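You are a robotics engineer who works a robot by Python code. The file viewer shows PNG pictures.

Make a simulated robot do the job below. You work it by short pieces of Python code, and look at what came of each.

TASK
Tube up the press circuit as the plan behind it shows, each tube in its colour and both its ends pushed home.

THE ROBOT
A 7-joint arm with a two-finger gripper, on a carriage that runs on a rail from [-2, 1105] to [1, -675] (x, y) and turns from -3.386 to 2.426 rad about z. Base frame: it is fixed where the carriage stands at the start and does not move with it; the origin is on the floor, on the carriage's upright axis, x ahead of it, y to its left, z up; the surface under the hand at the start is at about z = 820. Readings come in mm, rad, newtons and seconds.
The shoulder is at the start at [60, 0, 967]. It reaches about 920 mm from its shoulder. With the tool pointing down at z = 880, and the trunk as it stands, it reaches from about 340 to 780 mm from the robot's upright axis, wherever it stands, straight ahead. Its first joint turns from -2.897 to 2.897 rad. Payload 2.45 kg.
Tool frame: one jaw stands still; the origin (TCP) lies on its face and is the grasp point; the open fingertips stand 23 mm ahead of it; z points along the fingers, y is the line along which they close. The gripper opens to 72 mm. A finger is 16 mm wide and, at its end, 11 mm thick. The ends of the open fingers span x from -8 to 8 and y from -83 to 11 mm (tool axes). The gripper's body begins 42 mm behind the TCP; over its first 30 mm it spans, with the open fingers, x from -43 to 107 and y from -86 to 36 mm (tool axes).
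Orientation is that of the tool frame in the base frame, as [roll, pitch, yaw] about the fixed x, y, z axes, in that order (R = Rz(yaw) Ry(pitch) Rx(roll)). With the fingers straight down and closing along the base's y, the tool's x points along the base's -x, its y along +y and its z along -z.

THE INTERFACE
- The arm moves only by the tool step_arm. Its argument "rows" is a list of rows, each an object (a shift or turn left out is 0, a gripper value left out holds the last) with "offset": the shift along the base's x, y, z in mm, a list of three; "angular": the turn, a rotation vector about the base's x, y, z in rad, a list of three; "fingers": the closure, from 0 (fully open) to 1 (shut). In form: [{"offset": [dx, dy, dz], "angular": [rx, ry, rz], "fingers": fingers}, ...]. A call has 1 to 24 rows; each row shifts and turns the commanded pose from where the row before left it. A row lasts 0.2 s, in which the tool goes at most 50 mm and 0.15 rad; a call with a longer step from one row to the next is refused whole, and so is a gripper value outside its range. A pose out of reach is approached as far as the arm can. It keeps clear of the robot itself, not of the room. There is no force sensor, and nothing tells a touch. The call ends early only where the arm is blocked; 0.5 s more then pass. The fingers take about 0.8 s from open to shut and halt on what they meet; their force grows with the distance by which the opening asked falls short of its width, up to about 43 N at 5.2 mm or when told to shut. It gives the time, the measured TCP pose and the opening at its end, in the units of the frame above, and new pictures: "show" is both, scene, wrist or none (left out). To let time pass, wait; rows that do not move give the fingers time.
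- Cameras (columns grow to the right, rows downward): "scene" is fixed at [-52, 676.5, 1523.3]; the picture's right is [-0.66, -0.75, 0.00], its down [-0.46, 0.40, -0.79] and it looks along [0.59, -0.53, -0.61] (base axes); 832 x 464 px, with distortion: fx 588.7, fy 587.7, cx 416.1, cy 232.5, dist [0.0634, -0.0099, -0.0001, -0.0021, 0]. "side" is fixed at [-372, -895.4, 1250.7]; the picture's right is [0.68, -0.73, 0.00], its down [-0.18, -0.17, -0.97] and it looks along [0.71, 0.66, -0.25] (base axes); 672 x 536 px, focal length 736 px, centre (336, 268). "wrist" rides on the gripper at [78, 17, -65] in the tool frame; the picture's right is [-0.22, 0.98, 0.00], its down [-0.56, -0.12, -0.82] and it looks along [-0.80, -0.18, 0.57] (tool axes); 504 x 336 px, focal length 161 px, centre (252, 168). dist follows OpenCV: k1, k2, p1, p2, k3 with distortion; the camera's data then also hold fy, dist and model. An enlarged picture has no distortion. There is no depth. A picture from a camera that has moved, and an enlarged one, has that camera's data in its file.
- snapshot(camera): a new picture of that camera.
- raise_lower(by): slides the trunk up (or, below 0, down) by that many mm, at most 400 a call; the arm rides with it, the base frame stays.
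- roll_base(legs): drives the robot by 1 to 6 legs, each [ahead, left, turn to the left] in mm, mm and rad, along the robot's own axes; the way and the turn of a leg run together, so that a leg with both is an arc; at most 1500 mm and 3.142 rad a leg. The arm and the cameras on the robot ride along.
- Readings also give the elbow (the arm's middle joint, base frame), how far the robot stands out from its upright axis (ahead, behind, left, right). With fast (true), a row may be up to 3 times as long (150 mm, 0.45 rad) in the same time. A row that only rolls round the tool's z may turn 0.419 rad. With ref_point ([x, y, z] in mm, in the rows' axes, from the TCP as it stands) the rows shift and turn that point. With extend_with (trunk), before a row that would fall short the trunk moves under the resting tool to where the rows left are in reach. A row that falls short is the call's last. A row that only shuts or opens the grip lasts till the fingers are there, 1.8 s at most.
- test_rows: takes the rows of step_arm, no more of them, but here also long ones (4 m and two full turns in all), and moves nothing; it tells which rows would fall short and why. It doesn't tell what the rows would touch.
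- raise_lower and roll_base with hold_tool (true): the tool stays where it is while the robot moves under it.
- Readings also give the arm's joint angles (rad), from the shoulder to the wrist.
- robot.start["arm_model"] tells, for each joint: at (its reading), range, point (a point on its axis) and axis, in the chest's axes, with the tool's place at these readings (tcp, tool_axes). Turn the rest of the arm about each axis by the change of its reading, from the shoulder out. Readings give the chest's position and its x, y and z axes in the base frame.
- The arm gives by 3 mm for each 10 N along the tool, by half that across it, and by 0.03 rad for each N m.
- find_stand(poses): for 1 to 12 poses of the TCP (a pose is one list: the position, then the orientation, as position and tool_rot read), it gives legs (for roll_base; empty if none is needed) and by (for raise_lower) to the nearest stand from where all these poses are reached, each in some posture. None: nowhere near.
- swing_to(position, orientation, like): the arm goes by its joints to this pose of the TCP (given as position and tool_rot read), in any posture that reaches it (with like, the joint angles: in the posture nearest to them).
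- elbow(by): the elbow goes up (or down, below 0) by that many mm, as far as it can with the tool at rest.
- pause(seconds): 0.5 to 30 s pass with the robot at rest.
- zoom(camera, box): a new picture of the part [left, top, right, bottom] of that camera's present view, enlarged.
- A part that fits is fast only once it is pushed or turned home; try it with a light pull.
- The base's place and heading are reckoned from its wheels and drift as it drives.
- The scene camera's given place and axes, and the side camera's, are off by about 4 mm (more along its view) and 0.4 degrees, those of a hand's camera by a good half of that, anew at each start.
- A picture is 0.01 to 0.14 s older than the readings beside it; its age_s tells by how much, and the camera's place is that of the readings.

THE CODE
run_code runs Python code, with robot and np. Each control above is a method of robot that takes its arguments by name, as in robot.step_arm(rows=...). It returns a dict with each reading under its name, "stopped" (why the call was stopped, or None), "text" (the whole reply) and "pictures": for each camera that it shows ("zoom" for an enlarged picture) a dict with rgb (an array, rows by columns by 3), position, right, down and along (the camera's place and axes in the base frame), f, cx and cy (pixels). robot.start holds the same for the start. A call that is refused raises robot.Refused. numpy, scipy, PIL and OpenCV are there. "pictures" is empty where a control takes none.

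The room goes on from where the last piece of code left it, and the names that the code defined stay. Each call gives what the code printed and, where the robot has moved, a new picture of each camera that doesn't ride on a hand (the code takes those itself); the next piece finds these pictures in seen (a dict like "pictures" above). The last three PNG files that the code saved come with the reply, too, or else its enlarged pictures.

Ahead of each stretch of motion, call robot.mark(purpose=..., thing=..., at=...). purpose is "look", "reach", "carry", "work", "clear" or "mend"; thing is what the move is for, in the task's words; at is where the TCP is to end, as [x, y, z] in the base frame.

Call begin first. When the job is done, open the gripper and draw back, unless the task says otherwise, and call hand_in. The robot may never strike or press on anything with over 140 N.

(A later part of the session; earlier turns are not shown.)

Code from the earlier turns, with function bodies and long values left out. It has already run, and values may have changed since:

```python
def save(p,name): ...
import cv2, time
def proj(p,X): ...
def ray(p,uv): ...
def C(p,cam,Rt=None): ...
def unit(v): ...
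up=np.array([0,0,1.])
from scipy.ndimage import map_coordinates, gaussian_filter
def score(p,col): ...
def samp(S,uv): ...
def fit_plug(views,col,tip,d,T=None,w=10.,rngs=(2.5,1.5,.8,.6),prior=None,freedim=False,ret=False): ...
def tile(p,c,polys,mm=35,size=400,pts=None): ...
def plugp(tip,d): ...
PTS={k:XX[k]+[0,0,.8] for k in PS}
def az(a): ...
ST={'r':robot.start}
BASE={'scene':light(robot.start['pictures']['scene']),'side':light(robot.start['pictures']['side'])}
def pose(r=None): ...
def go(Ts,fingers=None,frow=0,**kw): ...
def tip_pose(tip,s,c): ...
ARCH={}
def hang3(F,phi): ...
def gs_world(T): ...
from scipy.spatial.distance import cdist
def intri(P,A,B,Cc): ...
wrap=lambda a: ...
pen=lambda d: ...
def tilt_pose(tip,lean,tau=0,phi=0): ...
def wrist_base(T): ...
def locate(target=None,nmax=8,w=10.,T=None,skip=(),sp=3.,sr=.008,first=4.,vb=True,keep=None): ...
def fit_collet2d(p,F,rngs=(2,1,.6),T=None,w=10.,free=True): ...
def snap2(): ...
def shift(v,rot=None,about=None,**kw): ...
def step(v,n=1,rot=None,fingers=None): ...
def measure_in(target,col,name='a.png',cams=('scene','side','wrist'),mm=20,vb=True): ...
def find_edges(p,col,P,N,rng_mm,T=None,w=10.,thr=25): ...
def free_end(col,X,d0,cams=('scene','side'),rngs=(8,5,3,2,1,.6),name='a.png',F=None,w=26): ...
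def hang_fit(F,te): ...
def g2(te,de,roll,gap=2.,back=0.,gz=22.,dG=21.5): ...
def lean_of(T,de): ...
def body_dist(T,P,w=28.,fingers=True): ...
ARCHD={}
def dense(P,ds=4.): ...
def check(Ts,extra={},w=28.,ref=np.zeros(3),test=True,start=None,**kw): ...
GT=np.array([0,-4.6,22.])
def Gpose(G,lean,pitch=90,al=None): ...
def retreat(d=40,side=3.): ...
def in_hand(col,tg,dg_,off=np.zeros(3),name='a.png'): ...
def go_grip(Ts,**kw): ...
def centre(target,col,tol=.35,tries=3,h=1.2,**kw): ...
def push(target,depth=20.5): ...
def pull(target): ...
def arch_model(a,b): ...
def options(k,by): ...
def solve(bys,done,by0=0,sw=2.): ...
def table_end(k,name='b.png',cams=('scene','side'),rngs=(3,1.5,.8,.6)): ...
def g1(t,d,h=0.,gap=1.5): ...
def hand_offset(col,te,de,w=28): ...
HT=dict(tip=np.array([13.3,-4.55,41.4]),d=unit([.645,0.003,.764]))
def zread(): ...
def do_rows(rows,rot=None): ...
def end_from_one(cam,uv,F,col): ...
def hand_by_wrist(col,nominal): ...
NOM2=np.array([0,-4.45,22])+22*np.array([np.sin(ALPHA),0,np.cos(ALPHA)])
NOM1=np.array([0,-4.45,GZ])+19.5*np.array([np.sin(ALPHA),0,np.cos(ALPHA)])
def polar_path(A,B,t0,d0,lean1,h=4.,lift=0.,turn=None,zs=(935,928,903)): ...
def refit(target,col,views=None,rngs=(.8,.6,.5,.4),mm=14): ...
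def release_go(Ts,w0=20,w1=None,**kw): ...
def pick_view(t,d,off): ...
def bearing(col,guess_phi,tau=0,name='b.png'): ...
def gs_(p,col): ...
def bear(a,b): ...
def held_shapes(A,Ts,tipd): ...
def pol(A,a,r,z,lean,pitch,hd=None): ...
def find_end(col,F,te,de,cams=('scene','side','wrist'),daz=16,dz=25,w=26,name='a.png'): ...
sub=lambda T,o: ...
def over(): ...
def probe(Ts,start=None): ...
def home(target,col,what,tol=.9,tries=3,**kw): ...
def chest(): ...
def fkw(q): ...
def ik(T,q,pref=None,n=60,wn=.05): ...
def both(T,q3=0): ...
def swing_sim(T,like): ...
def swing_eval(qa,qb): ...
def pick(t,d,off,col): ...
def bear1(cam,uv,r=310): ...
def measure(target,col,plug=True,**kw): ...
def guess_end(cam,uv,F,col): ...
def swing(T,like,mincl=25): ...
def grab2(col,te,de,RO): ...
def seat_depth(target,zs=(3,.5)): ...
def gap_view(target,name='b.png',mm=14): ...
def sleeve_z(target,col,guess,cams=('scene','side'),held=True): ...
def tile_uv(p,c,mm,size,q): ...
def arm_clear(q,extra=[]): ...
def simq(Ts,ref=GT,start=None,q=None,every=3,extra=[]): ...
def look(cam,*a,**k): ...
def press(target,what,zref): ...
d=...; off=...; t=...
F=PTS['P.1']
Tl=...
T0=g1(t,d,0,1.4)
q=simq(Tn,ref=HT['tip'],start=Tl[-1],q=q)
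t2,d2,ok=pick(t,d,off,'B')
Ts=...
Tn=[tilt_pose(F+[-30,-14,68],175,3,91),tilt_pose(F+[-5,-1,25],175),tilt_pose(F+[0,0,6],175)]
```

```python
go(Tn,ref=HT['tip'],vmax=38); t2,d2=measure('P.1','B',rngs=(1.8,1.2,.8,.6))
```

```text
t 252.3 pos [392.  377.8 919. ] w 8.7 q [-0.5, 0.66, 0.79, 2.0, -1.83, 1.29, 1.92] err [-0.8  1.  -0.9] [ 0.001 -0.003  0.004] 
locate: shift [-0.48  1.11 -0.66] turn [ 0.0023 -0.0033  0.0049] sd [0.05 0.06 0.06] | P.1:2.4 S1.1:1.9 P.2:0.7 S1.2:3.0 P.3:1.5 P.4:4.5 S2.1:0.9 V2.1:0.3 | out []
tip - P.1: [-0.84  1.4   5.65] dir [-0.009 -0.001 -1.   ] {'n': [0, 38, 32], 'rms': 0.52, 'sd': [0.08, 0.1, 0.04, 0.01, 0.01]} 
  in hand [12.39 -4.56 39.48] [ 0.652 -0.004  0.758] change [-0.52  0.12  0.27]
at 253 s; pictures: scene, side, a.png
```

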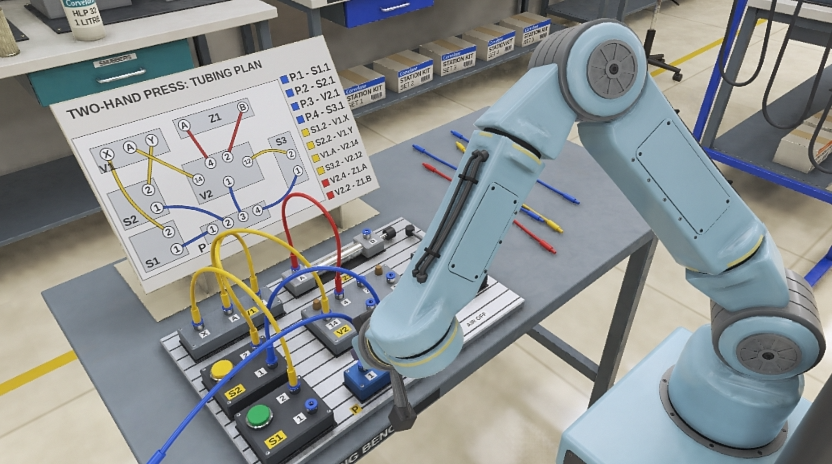

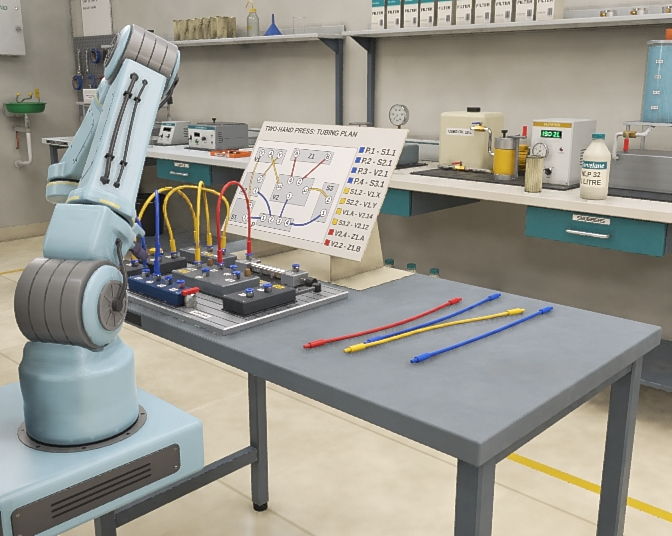

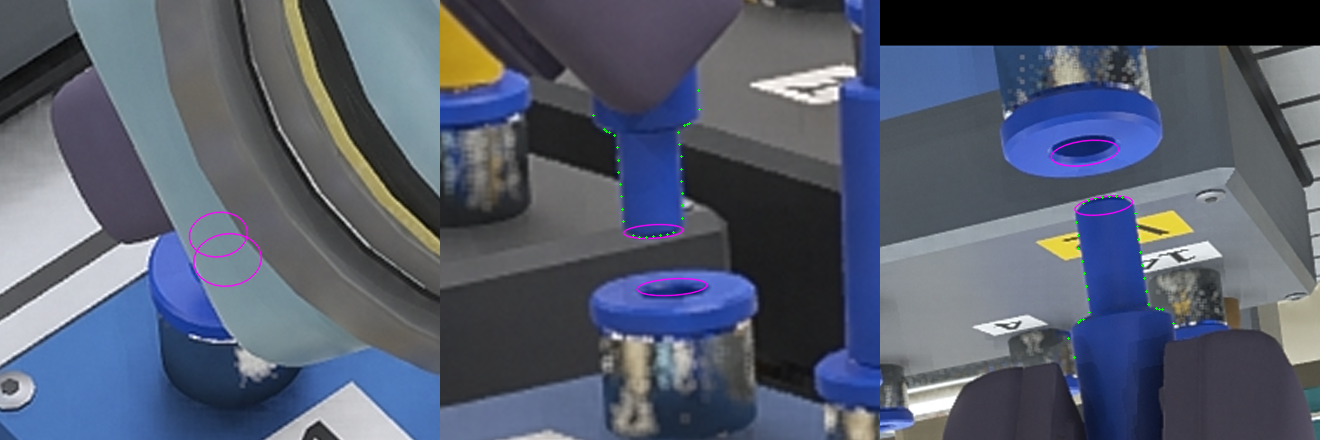

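```python
LATC=1.2
ok=home('P.1','B','the blue tube end',plug=False); print(ok); ST.pop('est',None)
```

```text
t 253.6 pos [392.3 376.3 916.1] w 8.7 q [-0.5, 0.66, 0.79, 2.01, -1.84, 1.29, 1.93] err [-1.2  0.5  0.6] [ 0.001 -0.003  0.004] 
locate: shift [-0.74  0.82 -0.42] turn [0.0018 0.0001 0.0053] sd [0.07 0.06 0.05] | P.1:0.3 P.2:0.8 S1.2:0.7 P.3:0.6 P.4:3.5 S2.1:4.8 V2.1:2.6 | out ['S1.1']
tip - P.1: [-0.63  0.08  1.49] dir [-0.012 -0.002 -1.   ]
base 0.30
t 254.3 pos [392.9 377.7 912.5] w 8.7 q [-0.51, 0.67, 0.78, 2.01, -1.85, 1.29, 1.95] err [-0.9  2.   3. ] [ 0.003 -0.006  0.007] 
seated: by readings 1.7, by picture 2.6 (n 30, side -0.03)
t 255.3 pos [391.8 378.1 902.6] w 8.7 q [-0.52, 0.69, 0.76, 2.02, -1.88, 1.3, 1.98] err [-3.2  2.5  9.1] [ 0.001 -0.019  0.003] 
depth by readings 11.6, push lag 8.9
t 257.4 pos [392.9 376.8 902.9] w 8.7 q [-0.51, 0.69, 0.78, 2.02, -1.85, 1.28, 1.96] err [-0.9  1.1 -4.4] [0.003 0.007 0.005] 
under the pull: rose 0.7, lag 4.2 HOLDS
True
at 257 s; pictures: scene, side, a.png, b.png
```

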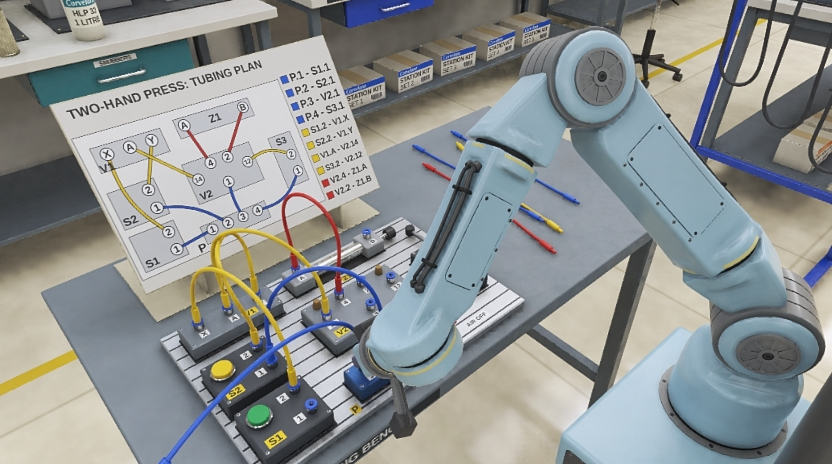

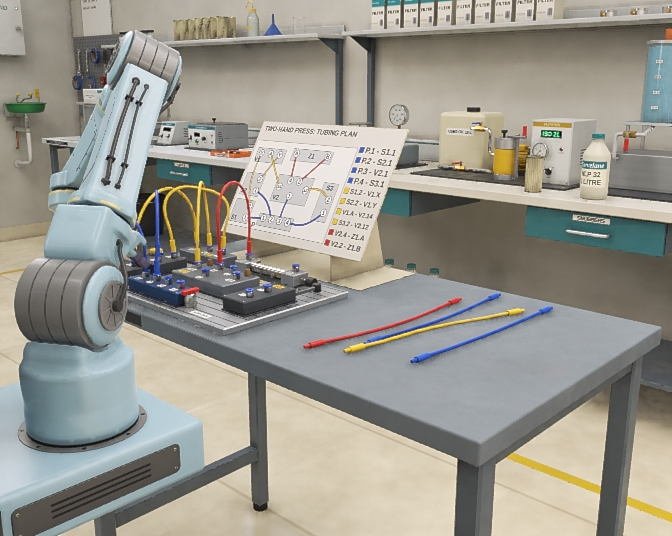

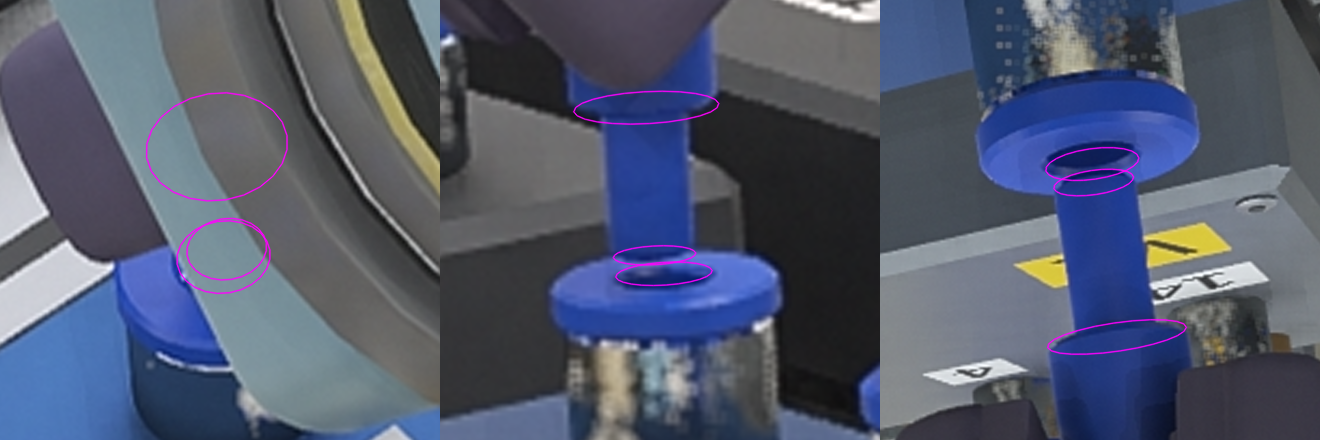

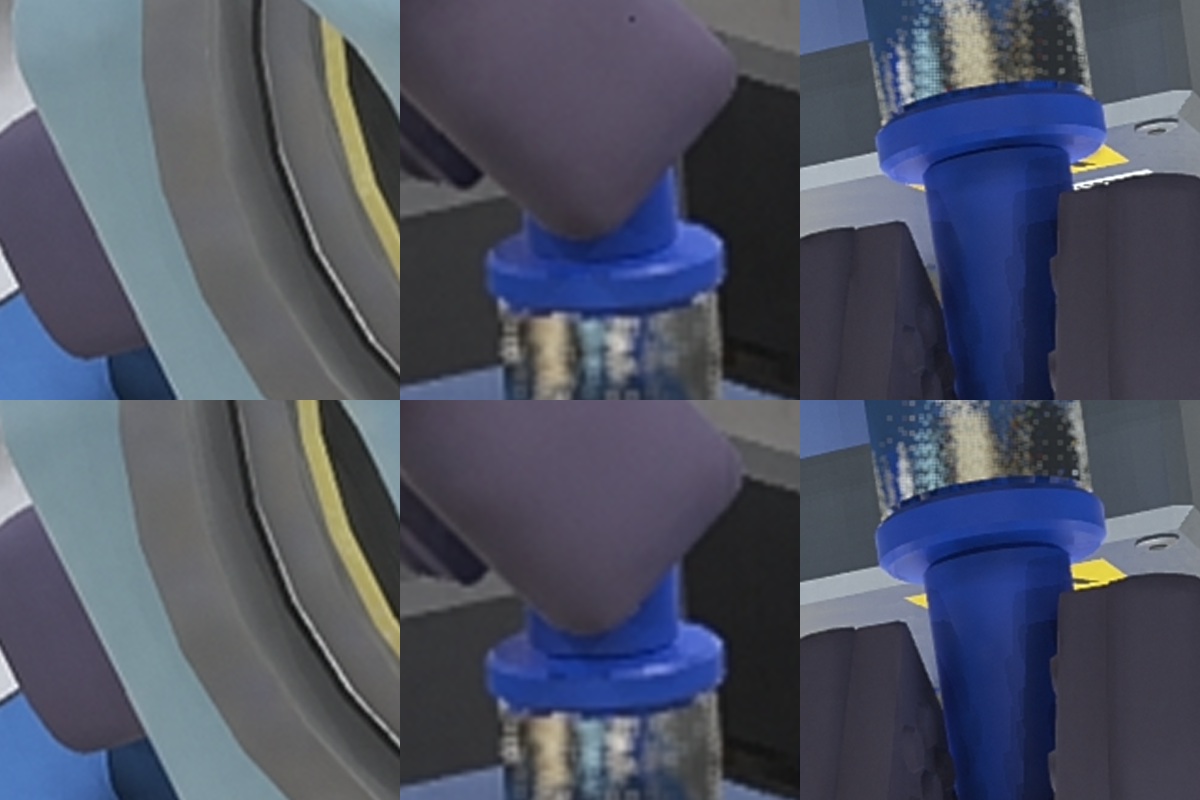

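```python
def hang_by_pic(F,col,phs,cams=('scene',),dzs=np.arange(-30,31,5)):
    P=[C(robot.snapshot(camera=c)['pictures'][c],c) for c in cams]; M=[gaussian_filter(np.clip(score(p,col)-50,0,60).astype(np.float32),1.2) for p in P]; best=None
    for ph in phs:
        for dz in dzs:
            H=hang3(F,ph); H=H+np.outer(np.linspace(0,1,len(H))**1.6,[0,0,dz]); Hd=dense(H[len(H)//4:],5); s=sum(np.nansum(samp(m,proj(p,Hd))) for p,m in zip(P,M))
            if best is None or s>best[0]: best=(s,ph,dz,H)
    s,ph,dz,H=best; print('bearing %.1f dz %d end %s'%(ph,dz,H[-1].round(0)),unit(H[-1]-H[-2]).round(2))
    im=P[0]['rgb'].copy(); [cv2.circle(im,tuple(np.round(u).astype(int)),1,(255,0,255),-1) for u in proj(P[0],dense(H,12))]; save(im,'a.png')
    return H[-1],unit(H[-1]-H[-2]),H
B=PTS['S1.1']; te,de,H=hang_by_pic(F,'B',np.arange(80,112,.5))
for lean in(100,110,120,135,150):
    T=tip_pose(B-11*up,-up,az(lean)); W=gs_world(T); print(lean,{k:(round(body_dist(T,dense(v),20)[0]),body_dist(T,dense(v),20)[1]) for k,v in ARCHD.items() if k in('b2','y1')},both(T,.5)[:1])
RO=-22; Tpre=g2(te,de,RO,back=34,gap=7)
Ts=[retreat(14,3),retreat(45,5),Gpose([335,480,985],150,72),(Tpre[0]+[-28,0,30],Tpre[1]),Tpre]
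ok=check(Ts,{'hang':H[5:-6]},ref=GT,w=26); q=simq(Ts,extra=[H])
```

```text
bearing 88.5 dz -30 end [417. 674. 895.] [ 0.02  0.87 -0.49]
100 {'b2': (75, 'body'), 'y1': (21, 'fix')} [[-0.9, 1.1, 0.5, 0.91, -1.66, 2.38, 1.82]]
110 {'b2': (79, 'fix'), 'y1': (21, 'fix')} [[-0.91, 1.06, 0.5, 1.03, -1.63, 2.22, 1.83]]
120 {'b2': (80, 'fix'), 'y1': (22, 'fix')} [[-0.91, 1.01, 0.5, 1.14, -1.6, 2.07, 1.84]]
135 {'b2': (82, 'fix'), 'y1': (25, 'fix')} [[-0.9, 0.93, 0.5, 1.31, -1.58, 1.84, 1.85]]
150 {'b2': (85, 'fix'), 'y1': (29, 'fix')} [[-0.89, 0.86, 0.5, 1.48, -1.59, 1.61, 1.85]]
16 rows; plan 331; lowest 885; b2 2(mov@0%), hang 11(motor@0%)
every row is in reach
0 [-0.51  0.68  0.78  2.01 -1.85  1.28  1.95] 0.000 D 460 arm axis to tubes 153
3 [-0.58  0.61  0.86  1.82 -1.55  1.47  1.78] 0.000 D 513 arm axis to tubes 218
6 [-0.73  0.74  0.84  1.4  -1.41  1.71  1.72] 0.000 D 610 arm axis to tubes 238
9 [-0.79  0.87  0.86  1.14 -1.38  1.65  1.95] 0.000 D 658 arm axis to tubes 235
12 [-0.84  0.98  0.9   0.93 -1.37  1.5   2.23] 0.000 D 688 arm axis to tubes 213
15 [-0.77  1.05  0.94  0.94 -1.38  1.24  2.56] 0.000 D 686 arm axis to tubes 169
16 [-0.76  1.07  0.94  0.94 -1.38  1.21  2.57] 0.000 D 686 arm axis to tubes 155
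at 257 s; pictures: scene, side, a.png
```

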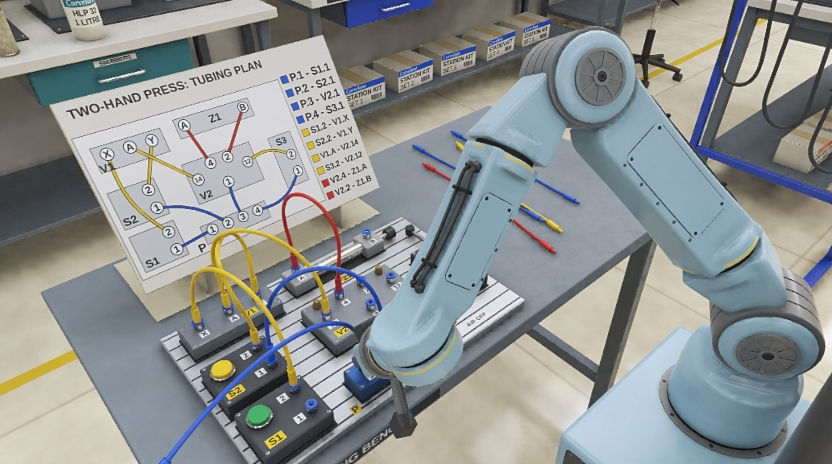

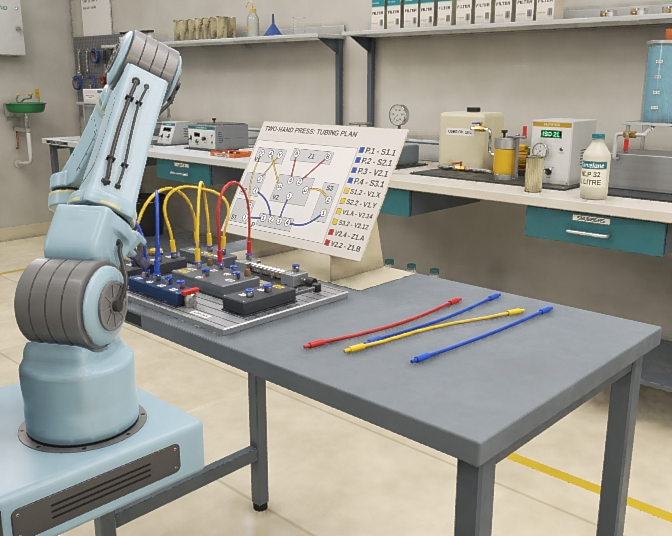

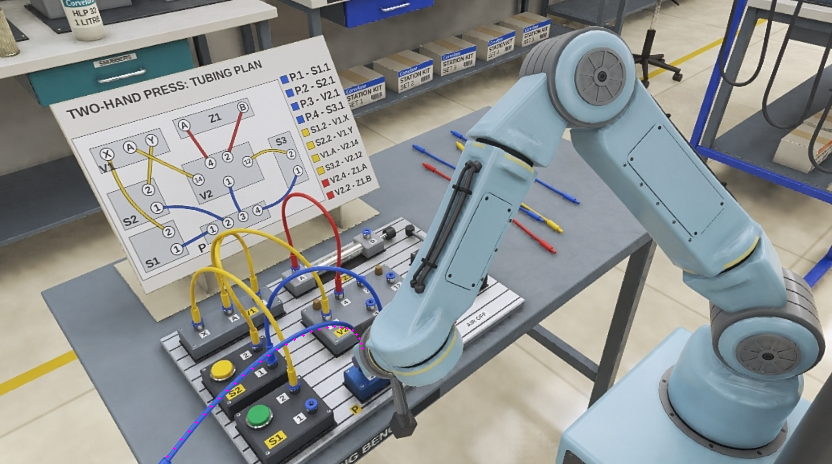

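```python
Sc=C(BASE['scene'],'scene'); v=ray(Sc,(166.5,459.5)); v=np.ravel(v)
for z in(940,948,955,962): P=Sc['position']+v*(z-Sc['position'][2])/v[2]; print(z,P.round(0),'r %.0f az %.1f'%(np.linalg.norm((P-F)[:2]),np.degrees(np.arctan2(*(P-F)[[1,0]]))))
P=Sc['position']+v*(952-Sc['position'][2])/v[2]; a0=np.degrees(np.arctan2(*(P-F)[[1,0]])); de=az(a0)*np.cos(.49)-up*np.sin(.49); te=P+39*de; H=hang_fit(F,te); print(te)
RO=-20; Tpre=g2(te,de,RO,back=40,gap=7)
Ts=[retreat(14,2),retreat(45,3),Gpose([325,480,985],150,72),(Tpre[0]+[-28,0,25],Tpre[1]),Tpre]
if check(Ts,{'hang':H[5:-6]},ref=GT,w=17) and probe(Ts+[g2(te,de,RO)]):
    robot.mark(purpose='reach',thing='free end of the blue tube',at=g2(te,de,RO)[0].round(0).tolist())
    release_go(Ts,17,26,ref=GT); te,de=find_end('B',F,te,de)
```

```text
940 [395. 637. 940.] r 267 az 92.9
948 [389. 638. 948.] r 268 az 94.2
955 [384. 638. 955.] r 269 az 95.3
962 [378. 639. 962.] r 270 az 96.5
[383.26755498 672.19798023 933.64559036]
15 rows; plan 331; lowest 885; b2 11(mov@0%), hang 7(motor@0%)
every row is in reach
every row is in reach
t 261.3 pos [ 377.2  649.2 1006.1] w 25.9 q [-0.74, 1.01, 1.01, 0.98, -1.34, 1.25, 2.49] err [-2.3  1.9  1. ] [ 0.001  0.002 -0.003] 
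coarse [384. 667. 921.] score 8.3
free end [381.6 671.2 936.9] [-0.096  0.957 -0.275] pitch 16 heading 96 az 95.2 r 302 {'n': [0, 54], 'rms': 0.46, 'sd': [0.18, 0.39, 1.25, 0.0, 0.0]}
at 261 s; pictures: scene, side, a.png
```

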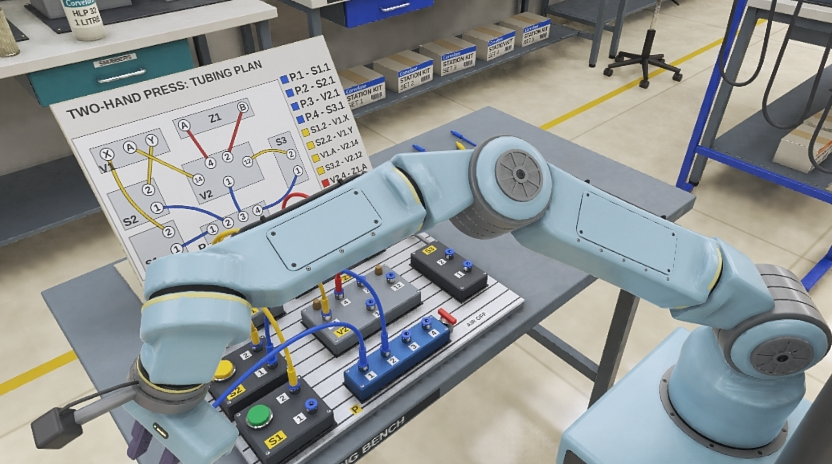

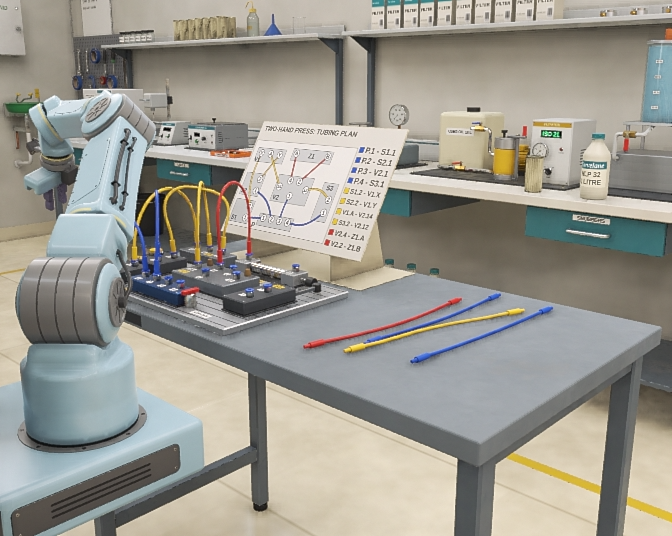

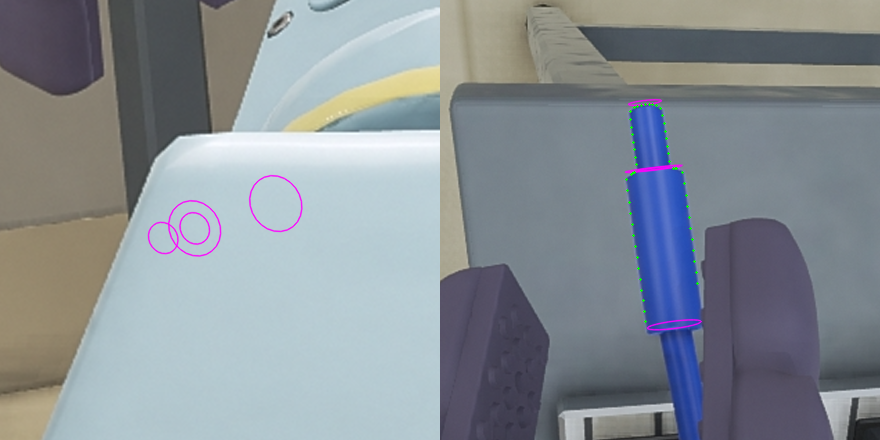

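```python
def curve_on_plane(cam,F,a0,col,rs,z0):
    """heights of a hanging tube at the radii rs, if it lies in the upright plane at bearing a0"""
    out=[]; p=C(robot.snapshot(camera=cam)['pictures'][cam],cam)
    for r_ in rs:
        c=F+az(a0)*r_; c[2]=z0(r_); q=look(cam,c,45)
        if q is None: continue
        zs=np.arange(-25,25.1,.25); v=np.nan_to_num(samp(np.clip(score(q,col)-45,0,30).astype(np.float32),proj(q,c+np.outer(zs,up))))
        if v.sum()>100: m=v>15; out.append((r_,round(float(c[2]+zs[m].mean()),1),round(float(np.ptp(zs[m])),1)))
    return out
rr_=np.linalg.norm((H-F)[:,:2],axis=1); z0=lambda r_:np.interp(r_,rr_[6:],H[6:,2])
for a0 in(94.5,95.2,96): print(a0,curve_on_plane('scene',F,a0,'B',[60,80,100,150,170,190,200,210],z0))
print([(r_,round(float(z0(r_)),1)) for r_ in[60,80,100,150,170,190,200,210,264]])
p=look('wrist',te-de*20,40,pose()); v=unit(te-de*20-p['position']); print('view',v.round(2),np.linalg.norm(te-de*20-p['position']))
for pit in(20,24,28,32):
    d0=az(95.5)*np.cos(np.radians(pit))-up*np.sin(np.radians(pit))
    t3,d3,i=fit_plug([p],'B',te-de*20+d0*20,d0,T=pose(),w=26,rngs=(2,1,.6),prior=lambda a,b:np.ones(8)*(b[2]-d0[2])/.002,ret=True); print(pit,t3.round(1),(t3-39*d3).round(1),d3.round(3),i['n'],i['rms'],'az %.1f r %.1f'%(np.degrees(np.arctan2(*(t3-F)[[1,0]])),np.linalg.norm((t3-F)[:2])))
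save(np.hstack([tile(p,te-de*20,[],45,600),tile(look('scene',F+az(95)*170+[0,0,125],90),F+az(95)*170+[0,0,125],[H],90,600)]),'a.png')
```

```text
94.5 [(60, 990.4, 8.0), (80, 996.3, 8.2), (100, 999.0, 8.5), (150, 996.1, 9.2), (170, 991.5, 9.5), (190, 985.6, 9.2), (200, 982.1, 9.8)]
95.2 [(60, 991.2, 8.0), (80, 997.4, 8.5), (100, 1000.5, 8.5), (150, 998.3, 9.2), (170, 994.4, 9.2), (190, 988.9, 9.2), (200, 985.3, 9.8)]
96 [(60, 991.9, 8.0), (80, 998.5, 8.2), (100, 1002.2, 8.2), (150, 1001.1, 9.2), (170, 997.4, 9.2), (190, 992.5, 9.0), (200, 989.2, 9.5), (210, 988.9, 3.0)]
[(60, 988.4), (80, 995.1), (100, 998.5), (150, 996.2), (170, 991.8), (190, 985.7), (200, 982.2), (210, 978.4), (264, 953.9)]
view [ 0.16 -0.27 -0.95] 155.34918790493475
20 [381.2 671.  940. ] [384.6 634.5 953.4] [-0.089  0.935 -0.342] [56] 0.35 az 95.3 r 301.6
24 [381.5 670.5 938.4] [384.5 635.  954.2] [-0.078  0.91  -0.407] [56] 0.2 az 95.2 r 301.1
28 [381.7 670.1 937.1] [384.2 635.7 955.4] [-0.066  0.88  -0.469] [56] 0.16 az 95.2 r 300.6
32 [381.7 669.9 936.9] [383.9 636.9 957.6] [-0.056  0.846 -0.53 ] [55] 0.24 az 95.2 r 300.5
at 261 s; pictures: a.png
```

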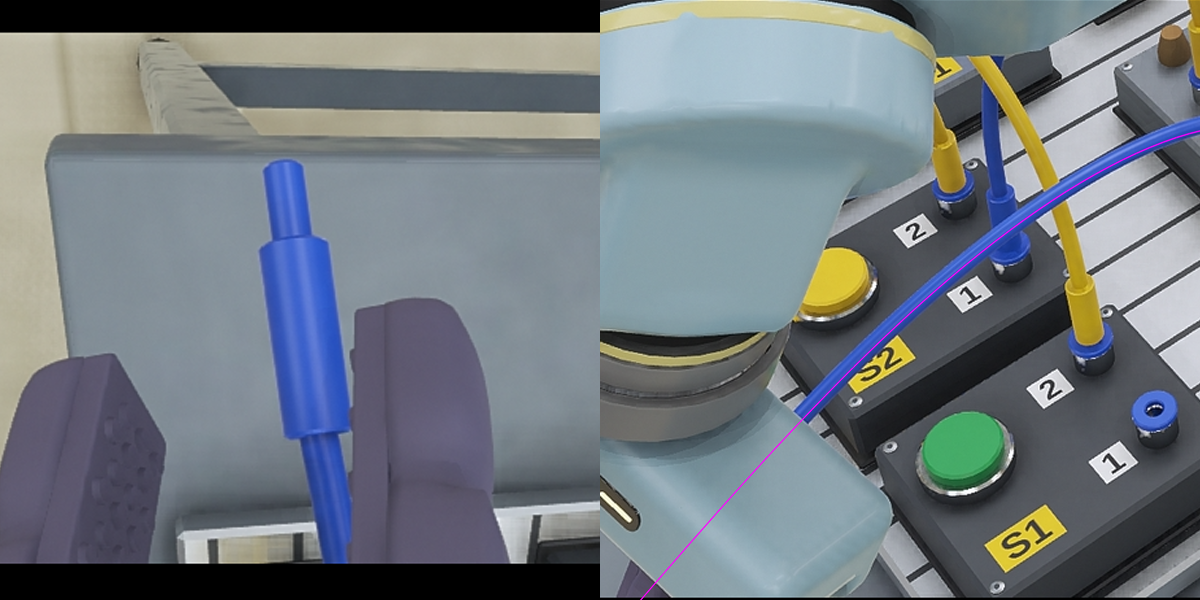

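```python
te=np.array([381.6,670.2,937.0]); de=unit([-.069,.888,-.454]); H=hang_fit(F,te)
RO=-20
Tg=[g2(te,de,RO,gap=5,back=19,dG=22,gz=21),g2(te,de,RO,gap=1.8,dG=22,gz=21)]
if check(Tg,ref=GT,w=26,vmax=24):
    go_grip(Tg,vmax=24,ref=GT); t2,d2,ok=hand_by_wrist('B',NOM2); A=F; F=B
    Ts=polar_path(A,F,t2,d2,128,h=6)
    print(ok,check(Ts,w=9,ref=HT['tip']),probe(Ts+[tilt_pose(F-[0,0,21],128)])); simq(Ts,ref=HT['tip'],extra=[ARCH['b1']])
    for (P,c),T in zip(held_shapes(A,Ts,(HT['tip'],HT['d'])),Ts): print(round(c,2),{k:cdist(dense(P),dense(v)).min().round(0) for k,v in ARCHD.items()},'top %.0f'%P[:,2].max())
```

```text
3 rows; plan 374; lowest 974; 
every row is in reach
t 262.9 pos [384.9 643.5 968.2] w 8.3 q [-0.71, 1.03, 1.0, 1.07, -1.35, 1.13, 2.6] err [-0.7  0.2  0.5] [-0.001 -0.005 -0.   ] 
in hand [13.99 -4.69 38.64] [ 0.643 -0.     0.766] [35] 0.19
11 rows; plan 333; lowest 898; y1 22(fix@100%)
every row is in reach
every row is in reach
True True True
0 [-0.7   1.03  1.    1.08 -1.35  1.13  2.59] 0.000 D 667 arm axis to tubes 121
3 [-0.82  1.02  0.85  0.91 -1.37  1.52  2.26] 0.000 D 690 arm axis to tubes 144
6 [-0.95  1.02  0.64  0.79 -1.48  1.91  1.88] 0.000 D 704 arm axis to tubes 157
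9 [-0.93  0.94  0.51  1.06 -1.57  2.03  1.74] 0.000 D 670 arm axis to tubes 146
11 [-0.9   0.94  0.51  1.22 -1.59  1.97  1.81] 0.000 D 643 arm axis to tubes 121
0.0 {'r1': np.float64(153.0), 'y2': np.float64(144.0), 'y3': np.float64(117.0), 'b2': np.float64(40.0), 'y1': np.float64(83.0)} top 1032
0.0 {'r1': np.float64(150.0), 'y2': np.float64(154.0), 'y3': np.float64(117.0), 'b2': np.float64(29.0), 'y1': np.float64(91.0)} top 1057
0.0 {'r1': np.float64(146.0), 'y2': np.float64(141.0), 'y3': np.float64(117.0), 'b2': np.float64(16.0), 'y1': np.float64(48.0)} top 1057
0.0 {'r1': np.float64(146.0), 'y2': np.float64(140.0), 'y3': np.float64(117.0), 'b2': np.float64(17.0), 'y1': np.float64(43.0)} top 1048
at 263 s; pictures: scene, side, c.png
```

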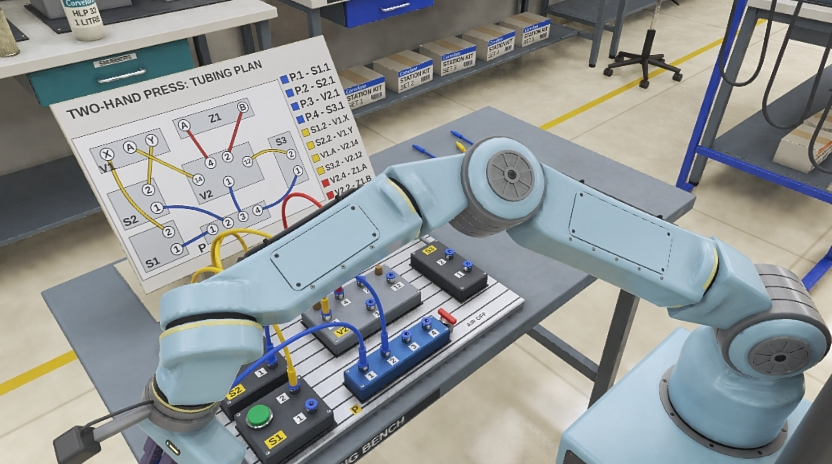

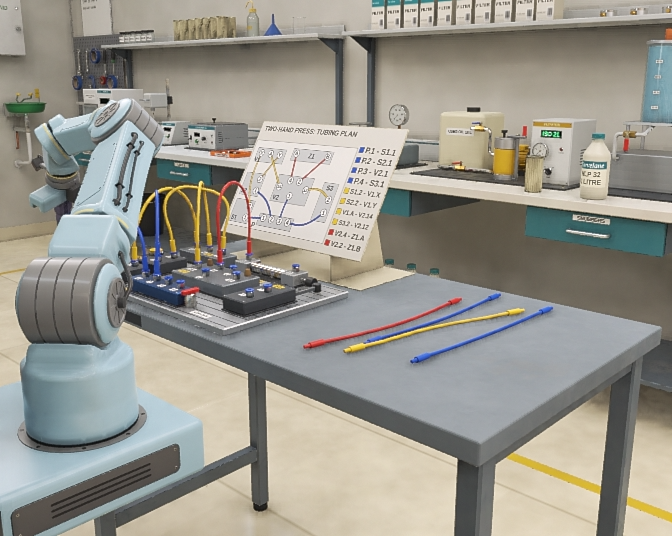

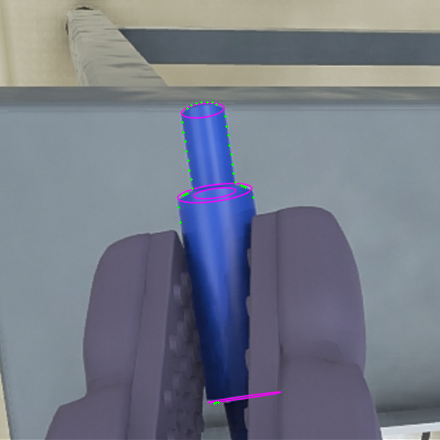

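```python
tp,tR=pose(); th=tp+tR@HT['tip']; dh=tR@HT['d']; v=unit(th-dh*20-wrist_base(pose())['position'])
for it in range(3):
    p=look('wrist',th-dh*18,24,pose())
    for s0 in(-2,2):
        t3,d3,i=fit_plug([p],'B',th+v*s0,dh,T=pose(),w=9,rngs=(1.5,1,.6,.5),prior=lambda a,b:np.repeat((b-dh)/.03,2),ret=True); print((tR.T@(t3-tp)).round(2),(tR.T@d3).round(3),i['n'],i['rms'],i['sd'])
save(tile(p,th-dh*18,plugp(t3,d3),24,800,i['E'][0][0]),'a.png')
```

```text
[15.38 -4.25 36.86] [ 0.651 -0.     0.759] [35] 0.26 [0.07, 0.07, 0.21, 0.0, 0.01]
[15.4  -4.24 36.84] [ 0.651 -0.     0.759] [35] 0.26 [0.07, 0.07, 0.21, 0.0, 0.01]
[15.39 -4.25 36.85] [ 0.651 -0.001  0.759] [35] 0.29 [0.07, 0.07, 0.21, 0.0, 0.01]
[15.4  -4.25 36.84] [ 0.652 -0.     0.759] [35] 0.28 [0.07, 0.07, 0.21, 0.0, 0.01]
[15.39 -4.25 36.85] [ 0.651 -0.     0.759] [35] 0.29 [0.07, 0.07, 0.21, 0.0, 0.01]
[15.39 -4.25 36.85] [ 0.651 -0.     0.759] [35] 0.29 [0.07, 0.07, 0.21, 0.0, 0.01]
at 263 s; pictures: a.png
```

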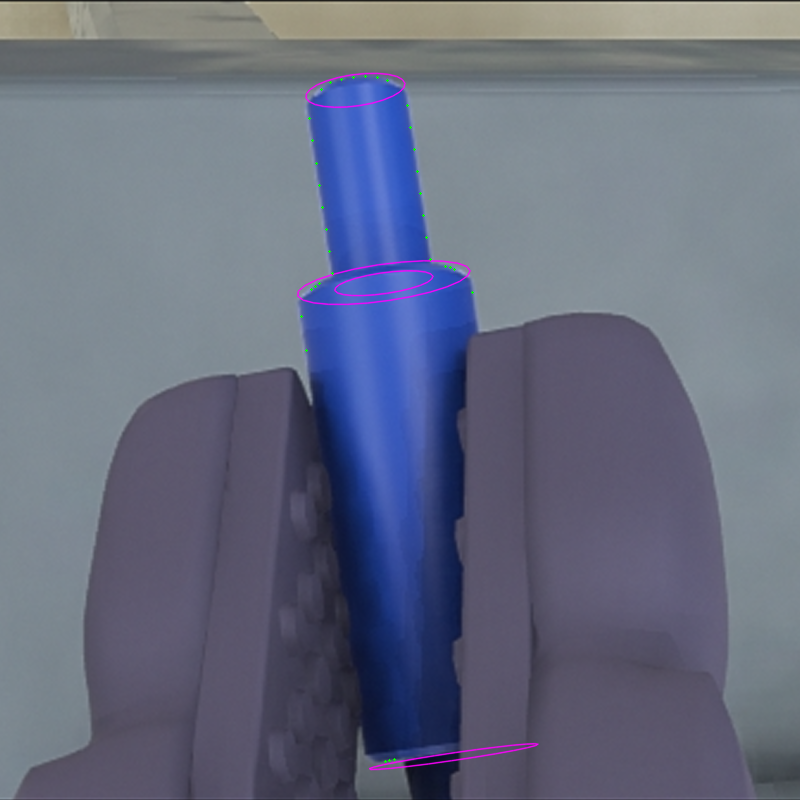

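```python
HT.update(tip=np.array([15.05,-4.36,37.4]),d=unit([.651,0,.759])); t2=tp+tR@HT['tip']; d2=tR@HT['d']
Ts=polar_path(A,F,t2,d2,128,h=6)
if check(Ts,w=9,ref=HT['tip']):
    robot.mark(purpose='carry',thing='blue tube, second end, to S1.1',at=Ts[-1][0].round(0).tolist())
    go(Ts,ref=HT['tip']); t2,d2=measure('S1.1','B',plug=False)
```

```text
11 rows; plan 333; lowest 896; y1 21(fix@100%)
every row is in reach
t 265.5 pos [393.8 477.6 920.3] w 8.3 q [-0.9, 0.95, 0.51, 1.21, -1.6, 1.99, 1.8] err [-0.2  1.9  0.7] [ 0.002  0.004 -0.005] 
locate: shift [-0.02  1.94 -0.29] turn [-0.0013  0.002  -0.0052] sd [0.08 0.09 0.08] | S1.1:1.0 S1.2:1.9 S2.1:1.3 P.1:1.6 S2.2:1.8 P.2:0.4 P.3:1.6 | out ['V2.14']
tip - S1.1: [-0.17  1.87  5.72] dir [-0.002 -0.001 -1.   ]
at 266 s; pictures: scene, side, a.png
```

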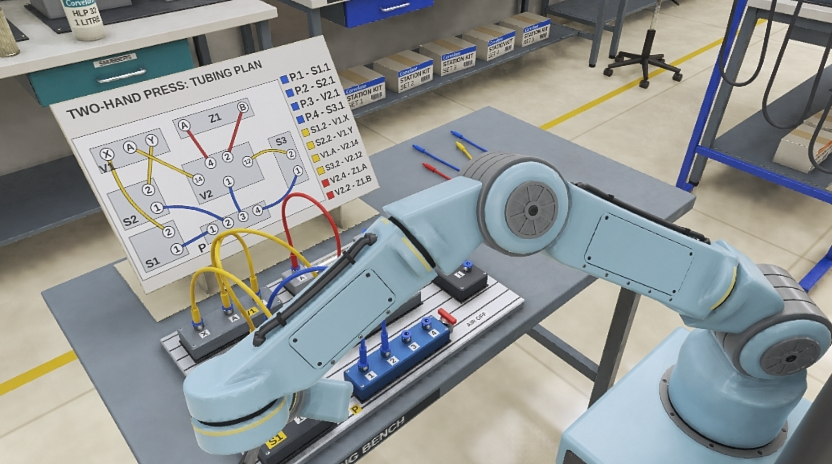

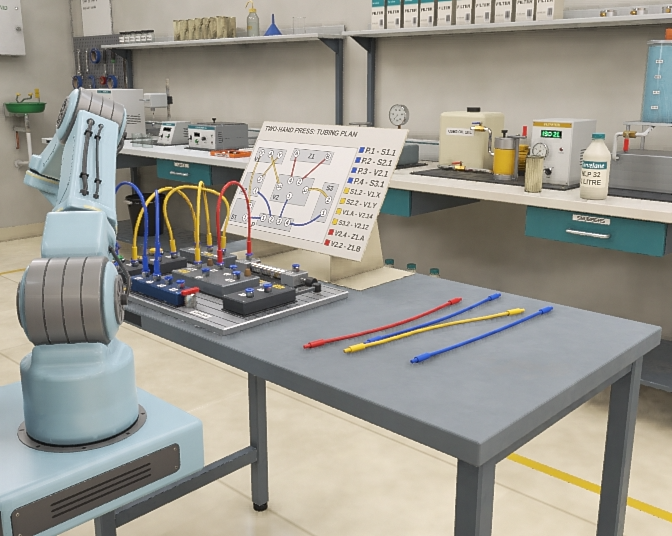

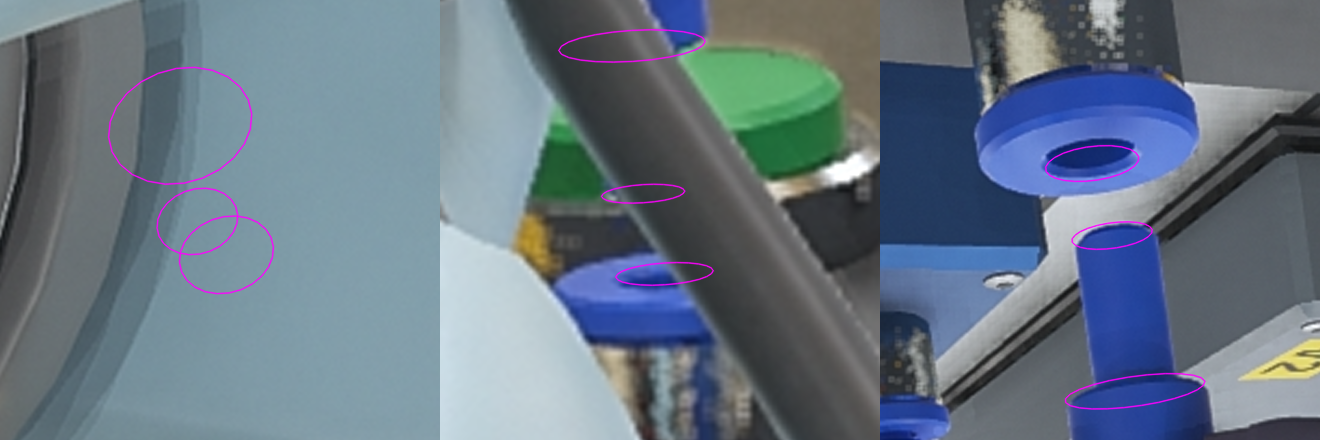

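```python
R_=ST['est'][1]; dv=az(38)*.3+az(308)*.3+up*.15; HT['tip']=HT['tip']+R_.T@dv; ST['tip']=(t2+dv,d2)
ok=home('S1.1','B','the blue tube end',plug=False); print(ok); ST.pop('est',None)
```

```text
t 266.0 pos [393.8 476.8 914.8] w 8.3 q [-0.9, 0.95, 0.51, 1.22, -1.6, 1.98, 1.81] err [ 0.   2.5 -0.2] [ 0.002  0.004 -0.005] 
locate: shift [ 0.37  2.07 -0.99] turn [-0.001   0.0019 -0.0031] sd [0.07 0.12 0.08] | S1.1:0.9 S1.2:1.7 S2.2:1.1 P.2:0.2 V1.X:0.3 | out ['S2.1', 'V2.14', 'P.3']
tip - S1.1: [0.49 0.59 0.59] dir [-0.002 -0.001 -1.   ]
base -0.43
t 266.8 pos [392.4 476.7 911. ] w 8.3 q [-0.9, 0.96, 0.51, 1.23, -1.6, 1.96, 1.83] err [-1.1  2.7  1.1] [ 0.005 -0.002 -0.002] 
seated: by readings 2.4, by picture 2.6 (n 26, side 0.05)
t 267.6 pos [392.1 476.2 902.9] w 8.3 q [-0.9, 0.97, 0.51, 1.24, -1.6, 1.95, 1.86] err [-2.1  3.2  9. ] [ 0.004 -0.012  0.001] 
depth by readings 11.5, push lag 9.0
t 268.2 pos [392.5 476.1 903.2] w 8.3 q [-0.89, 0.96, 0.51, 1.25, -1.59, 1.94, 1.85] err [-1.   2.1 -4.5] [ 0.005 -0.002  0.004] 
under the pull: rose 0.6, lag 4.2 HOLDS
True
at 268 s; pictures: scene, side, a.png, b.png
```

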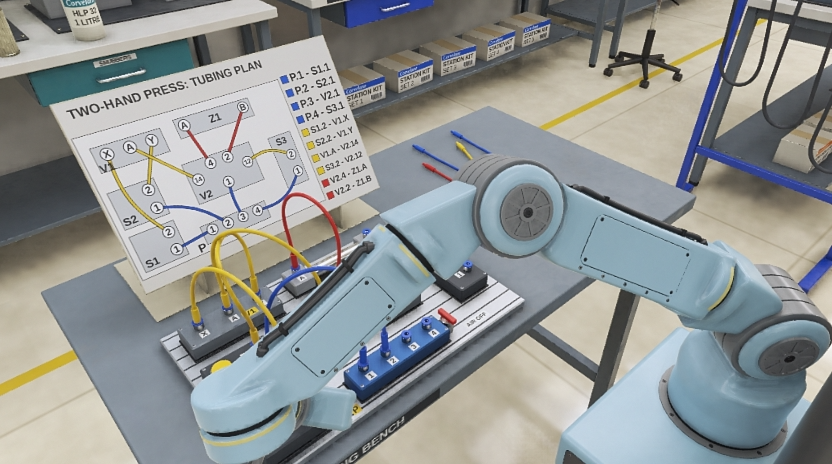

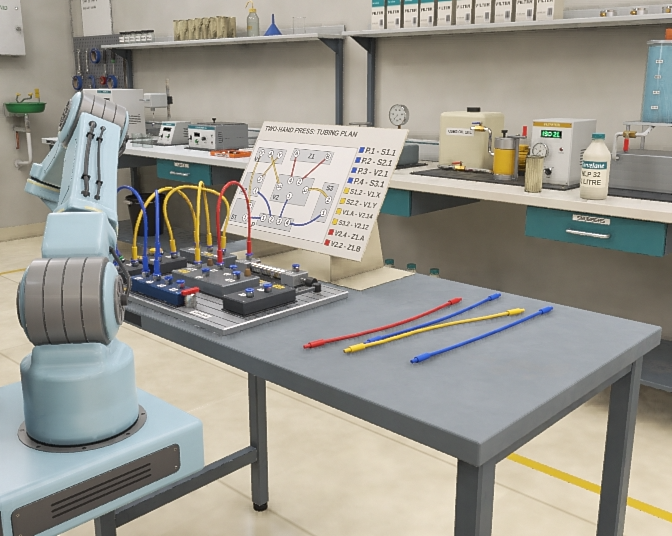

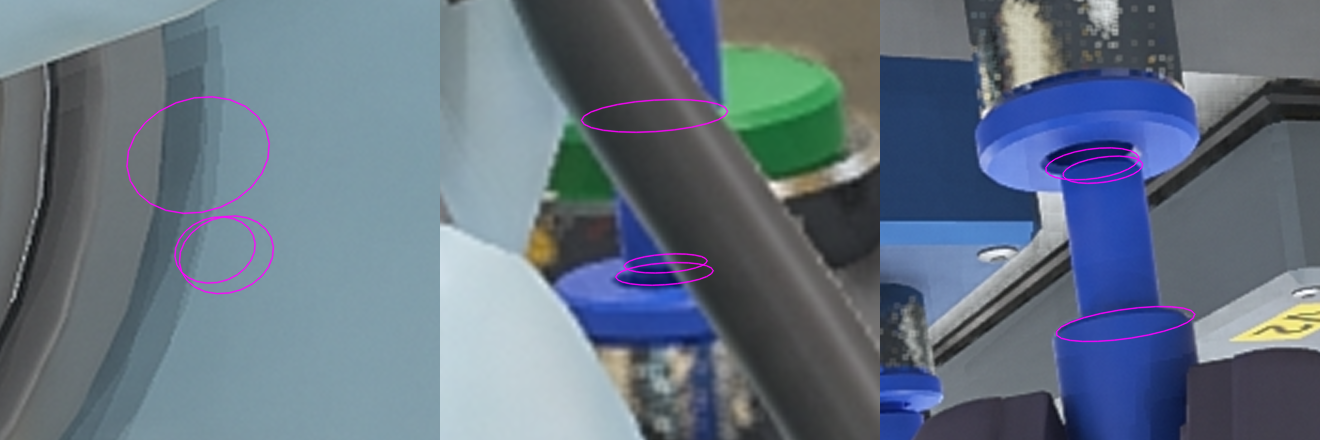

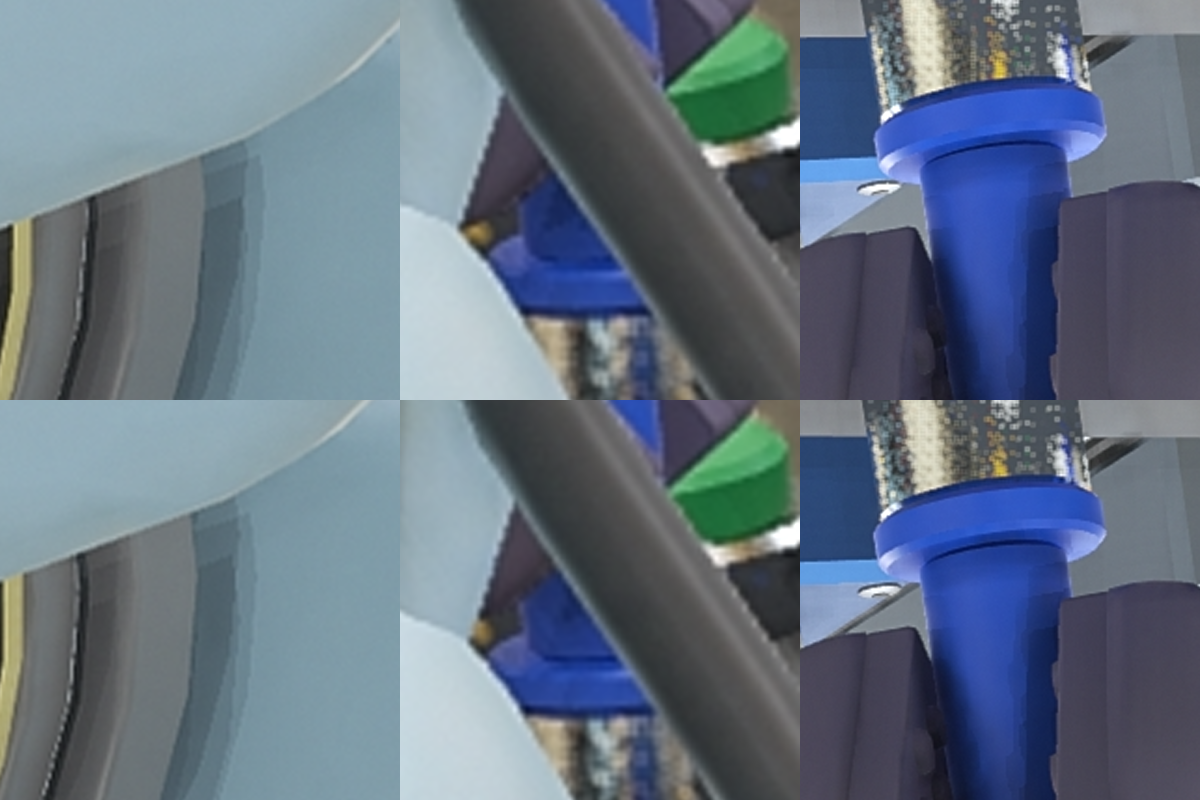

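```python
ARCHD['b1']=ARCH['b1']; ALLP=np.vstack([dense(v,8) for v in ARCHD.values()])
t,d=table_end('B4n')
Ts=[retreat(14,3),retreat(45,5),Gpose([335,455,975],140,72),Gpose([330,300,1000],162,42),Gpose([425,20,985],174,16),g1(t,d,80,3),g1(t,d,25,2.5)]
ok=check(Ts,ref=GT,w=20,vmax=48,wmax=.135); q=simq(Ts,every=2)
```

```text
B4n [ 486.7 -247.9  824.2] [-0.998  0.062 -0.003] [0, 63] 0.22 moved [ 0.2  0.2 -0.2]
23 rows; plan 247; lowest 865; y1 21(fix@0%), b1 -0(fix@0%)
every row is in reach
0 [-0.89  0.95  0.51  1.25 -1.59  1.95  1.84] 0.000 D 639 arm axis to tubes 115
2 [-0.92  0.89  0.54  1.18 -1.55  2.    1.73] 0.000 D 650 arm axis to tubes 159
4 [-0.75  0.74  0.76  1.43 -1.39  1.79  1.8 ] 0.000 D 605 arm axis to tubes 189
6 [-0.49  0.64  0.95  1.61 -1.2   1.58  1.72] 0.000 D 564 arm axis to tubes 180
8 [-0.14  0.57  1.16  1.8  -0.98  1.4   1.52] 0.000 D 518 arm axis to tubes 183
10 [ 0.24  0.57  1.37  1.95 -0.8   1.35  1.21] 0.000 D 478 arm axis to tubes 211
12 [ 0.5   0.64  1.45  1.99 -0.78  1.46  0.93] 0.000 D 466 arm axis to tubes 250
14 [ 0.66  0.72  1.44  1.95 -0.86  1.65  0.64] 0.000 D 478 arm axis to tubes 271
16 [ 0.75  0.8   1.37  1.85 -0.98  1.88  0.32] 0.000 D 504 arm axis to tubes 312
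18 [ 0.81  0.84  1.26  1.74 -1.15  2.11  0.  ] 0.000 D 534 arm axis to tubes 373
20 [ 0.82  0.88  1.11  1.58 -1.33  2.31 -0.33] 0.000 D 571 arm axis to tubes 444
22 [ 0.77  0.93  0.9   1.38 -1.52  2.5  -0.71] 0.000 D 614 arm axis to tubes 490
24 [ 0.68  1.04  0.66  1.17 -1.67  2.63 -1.03] 0.000 D 652 arm axis to tubes 487
26 [ 0.71  1.14  0.72  1.18 -1.66  2.53 -0.9 ] 0.000 D 651 arm axis to tubes 488
at 268 s; pictures: scene, side, b.png
```

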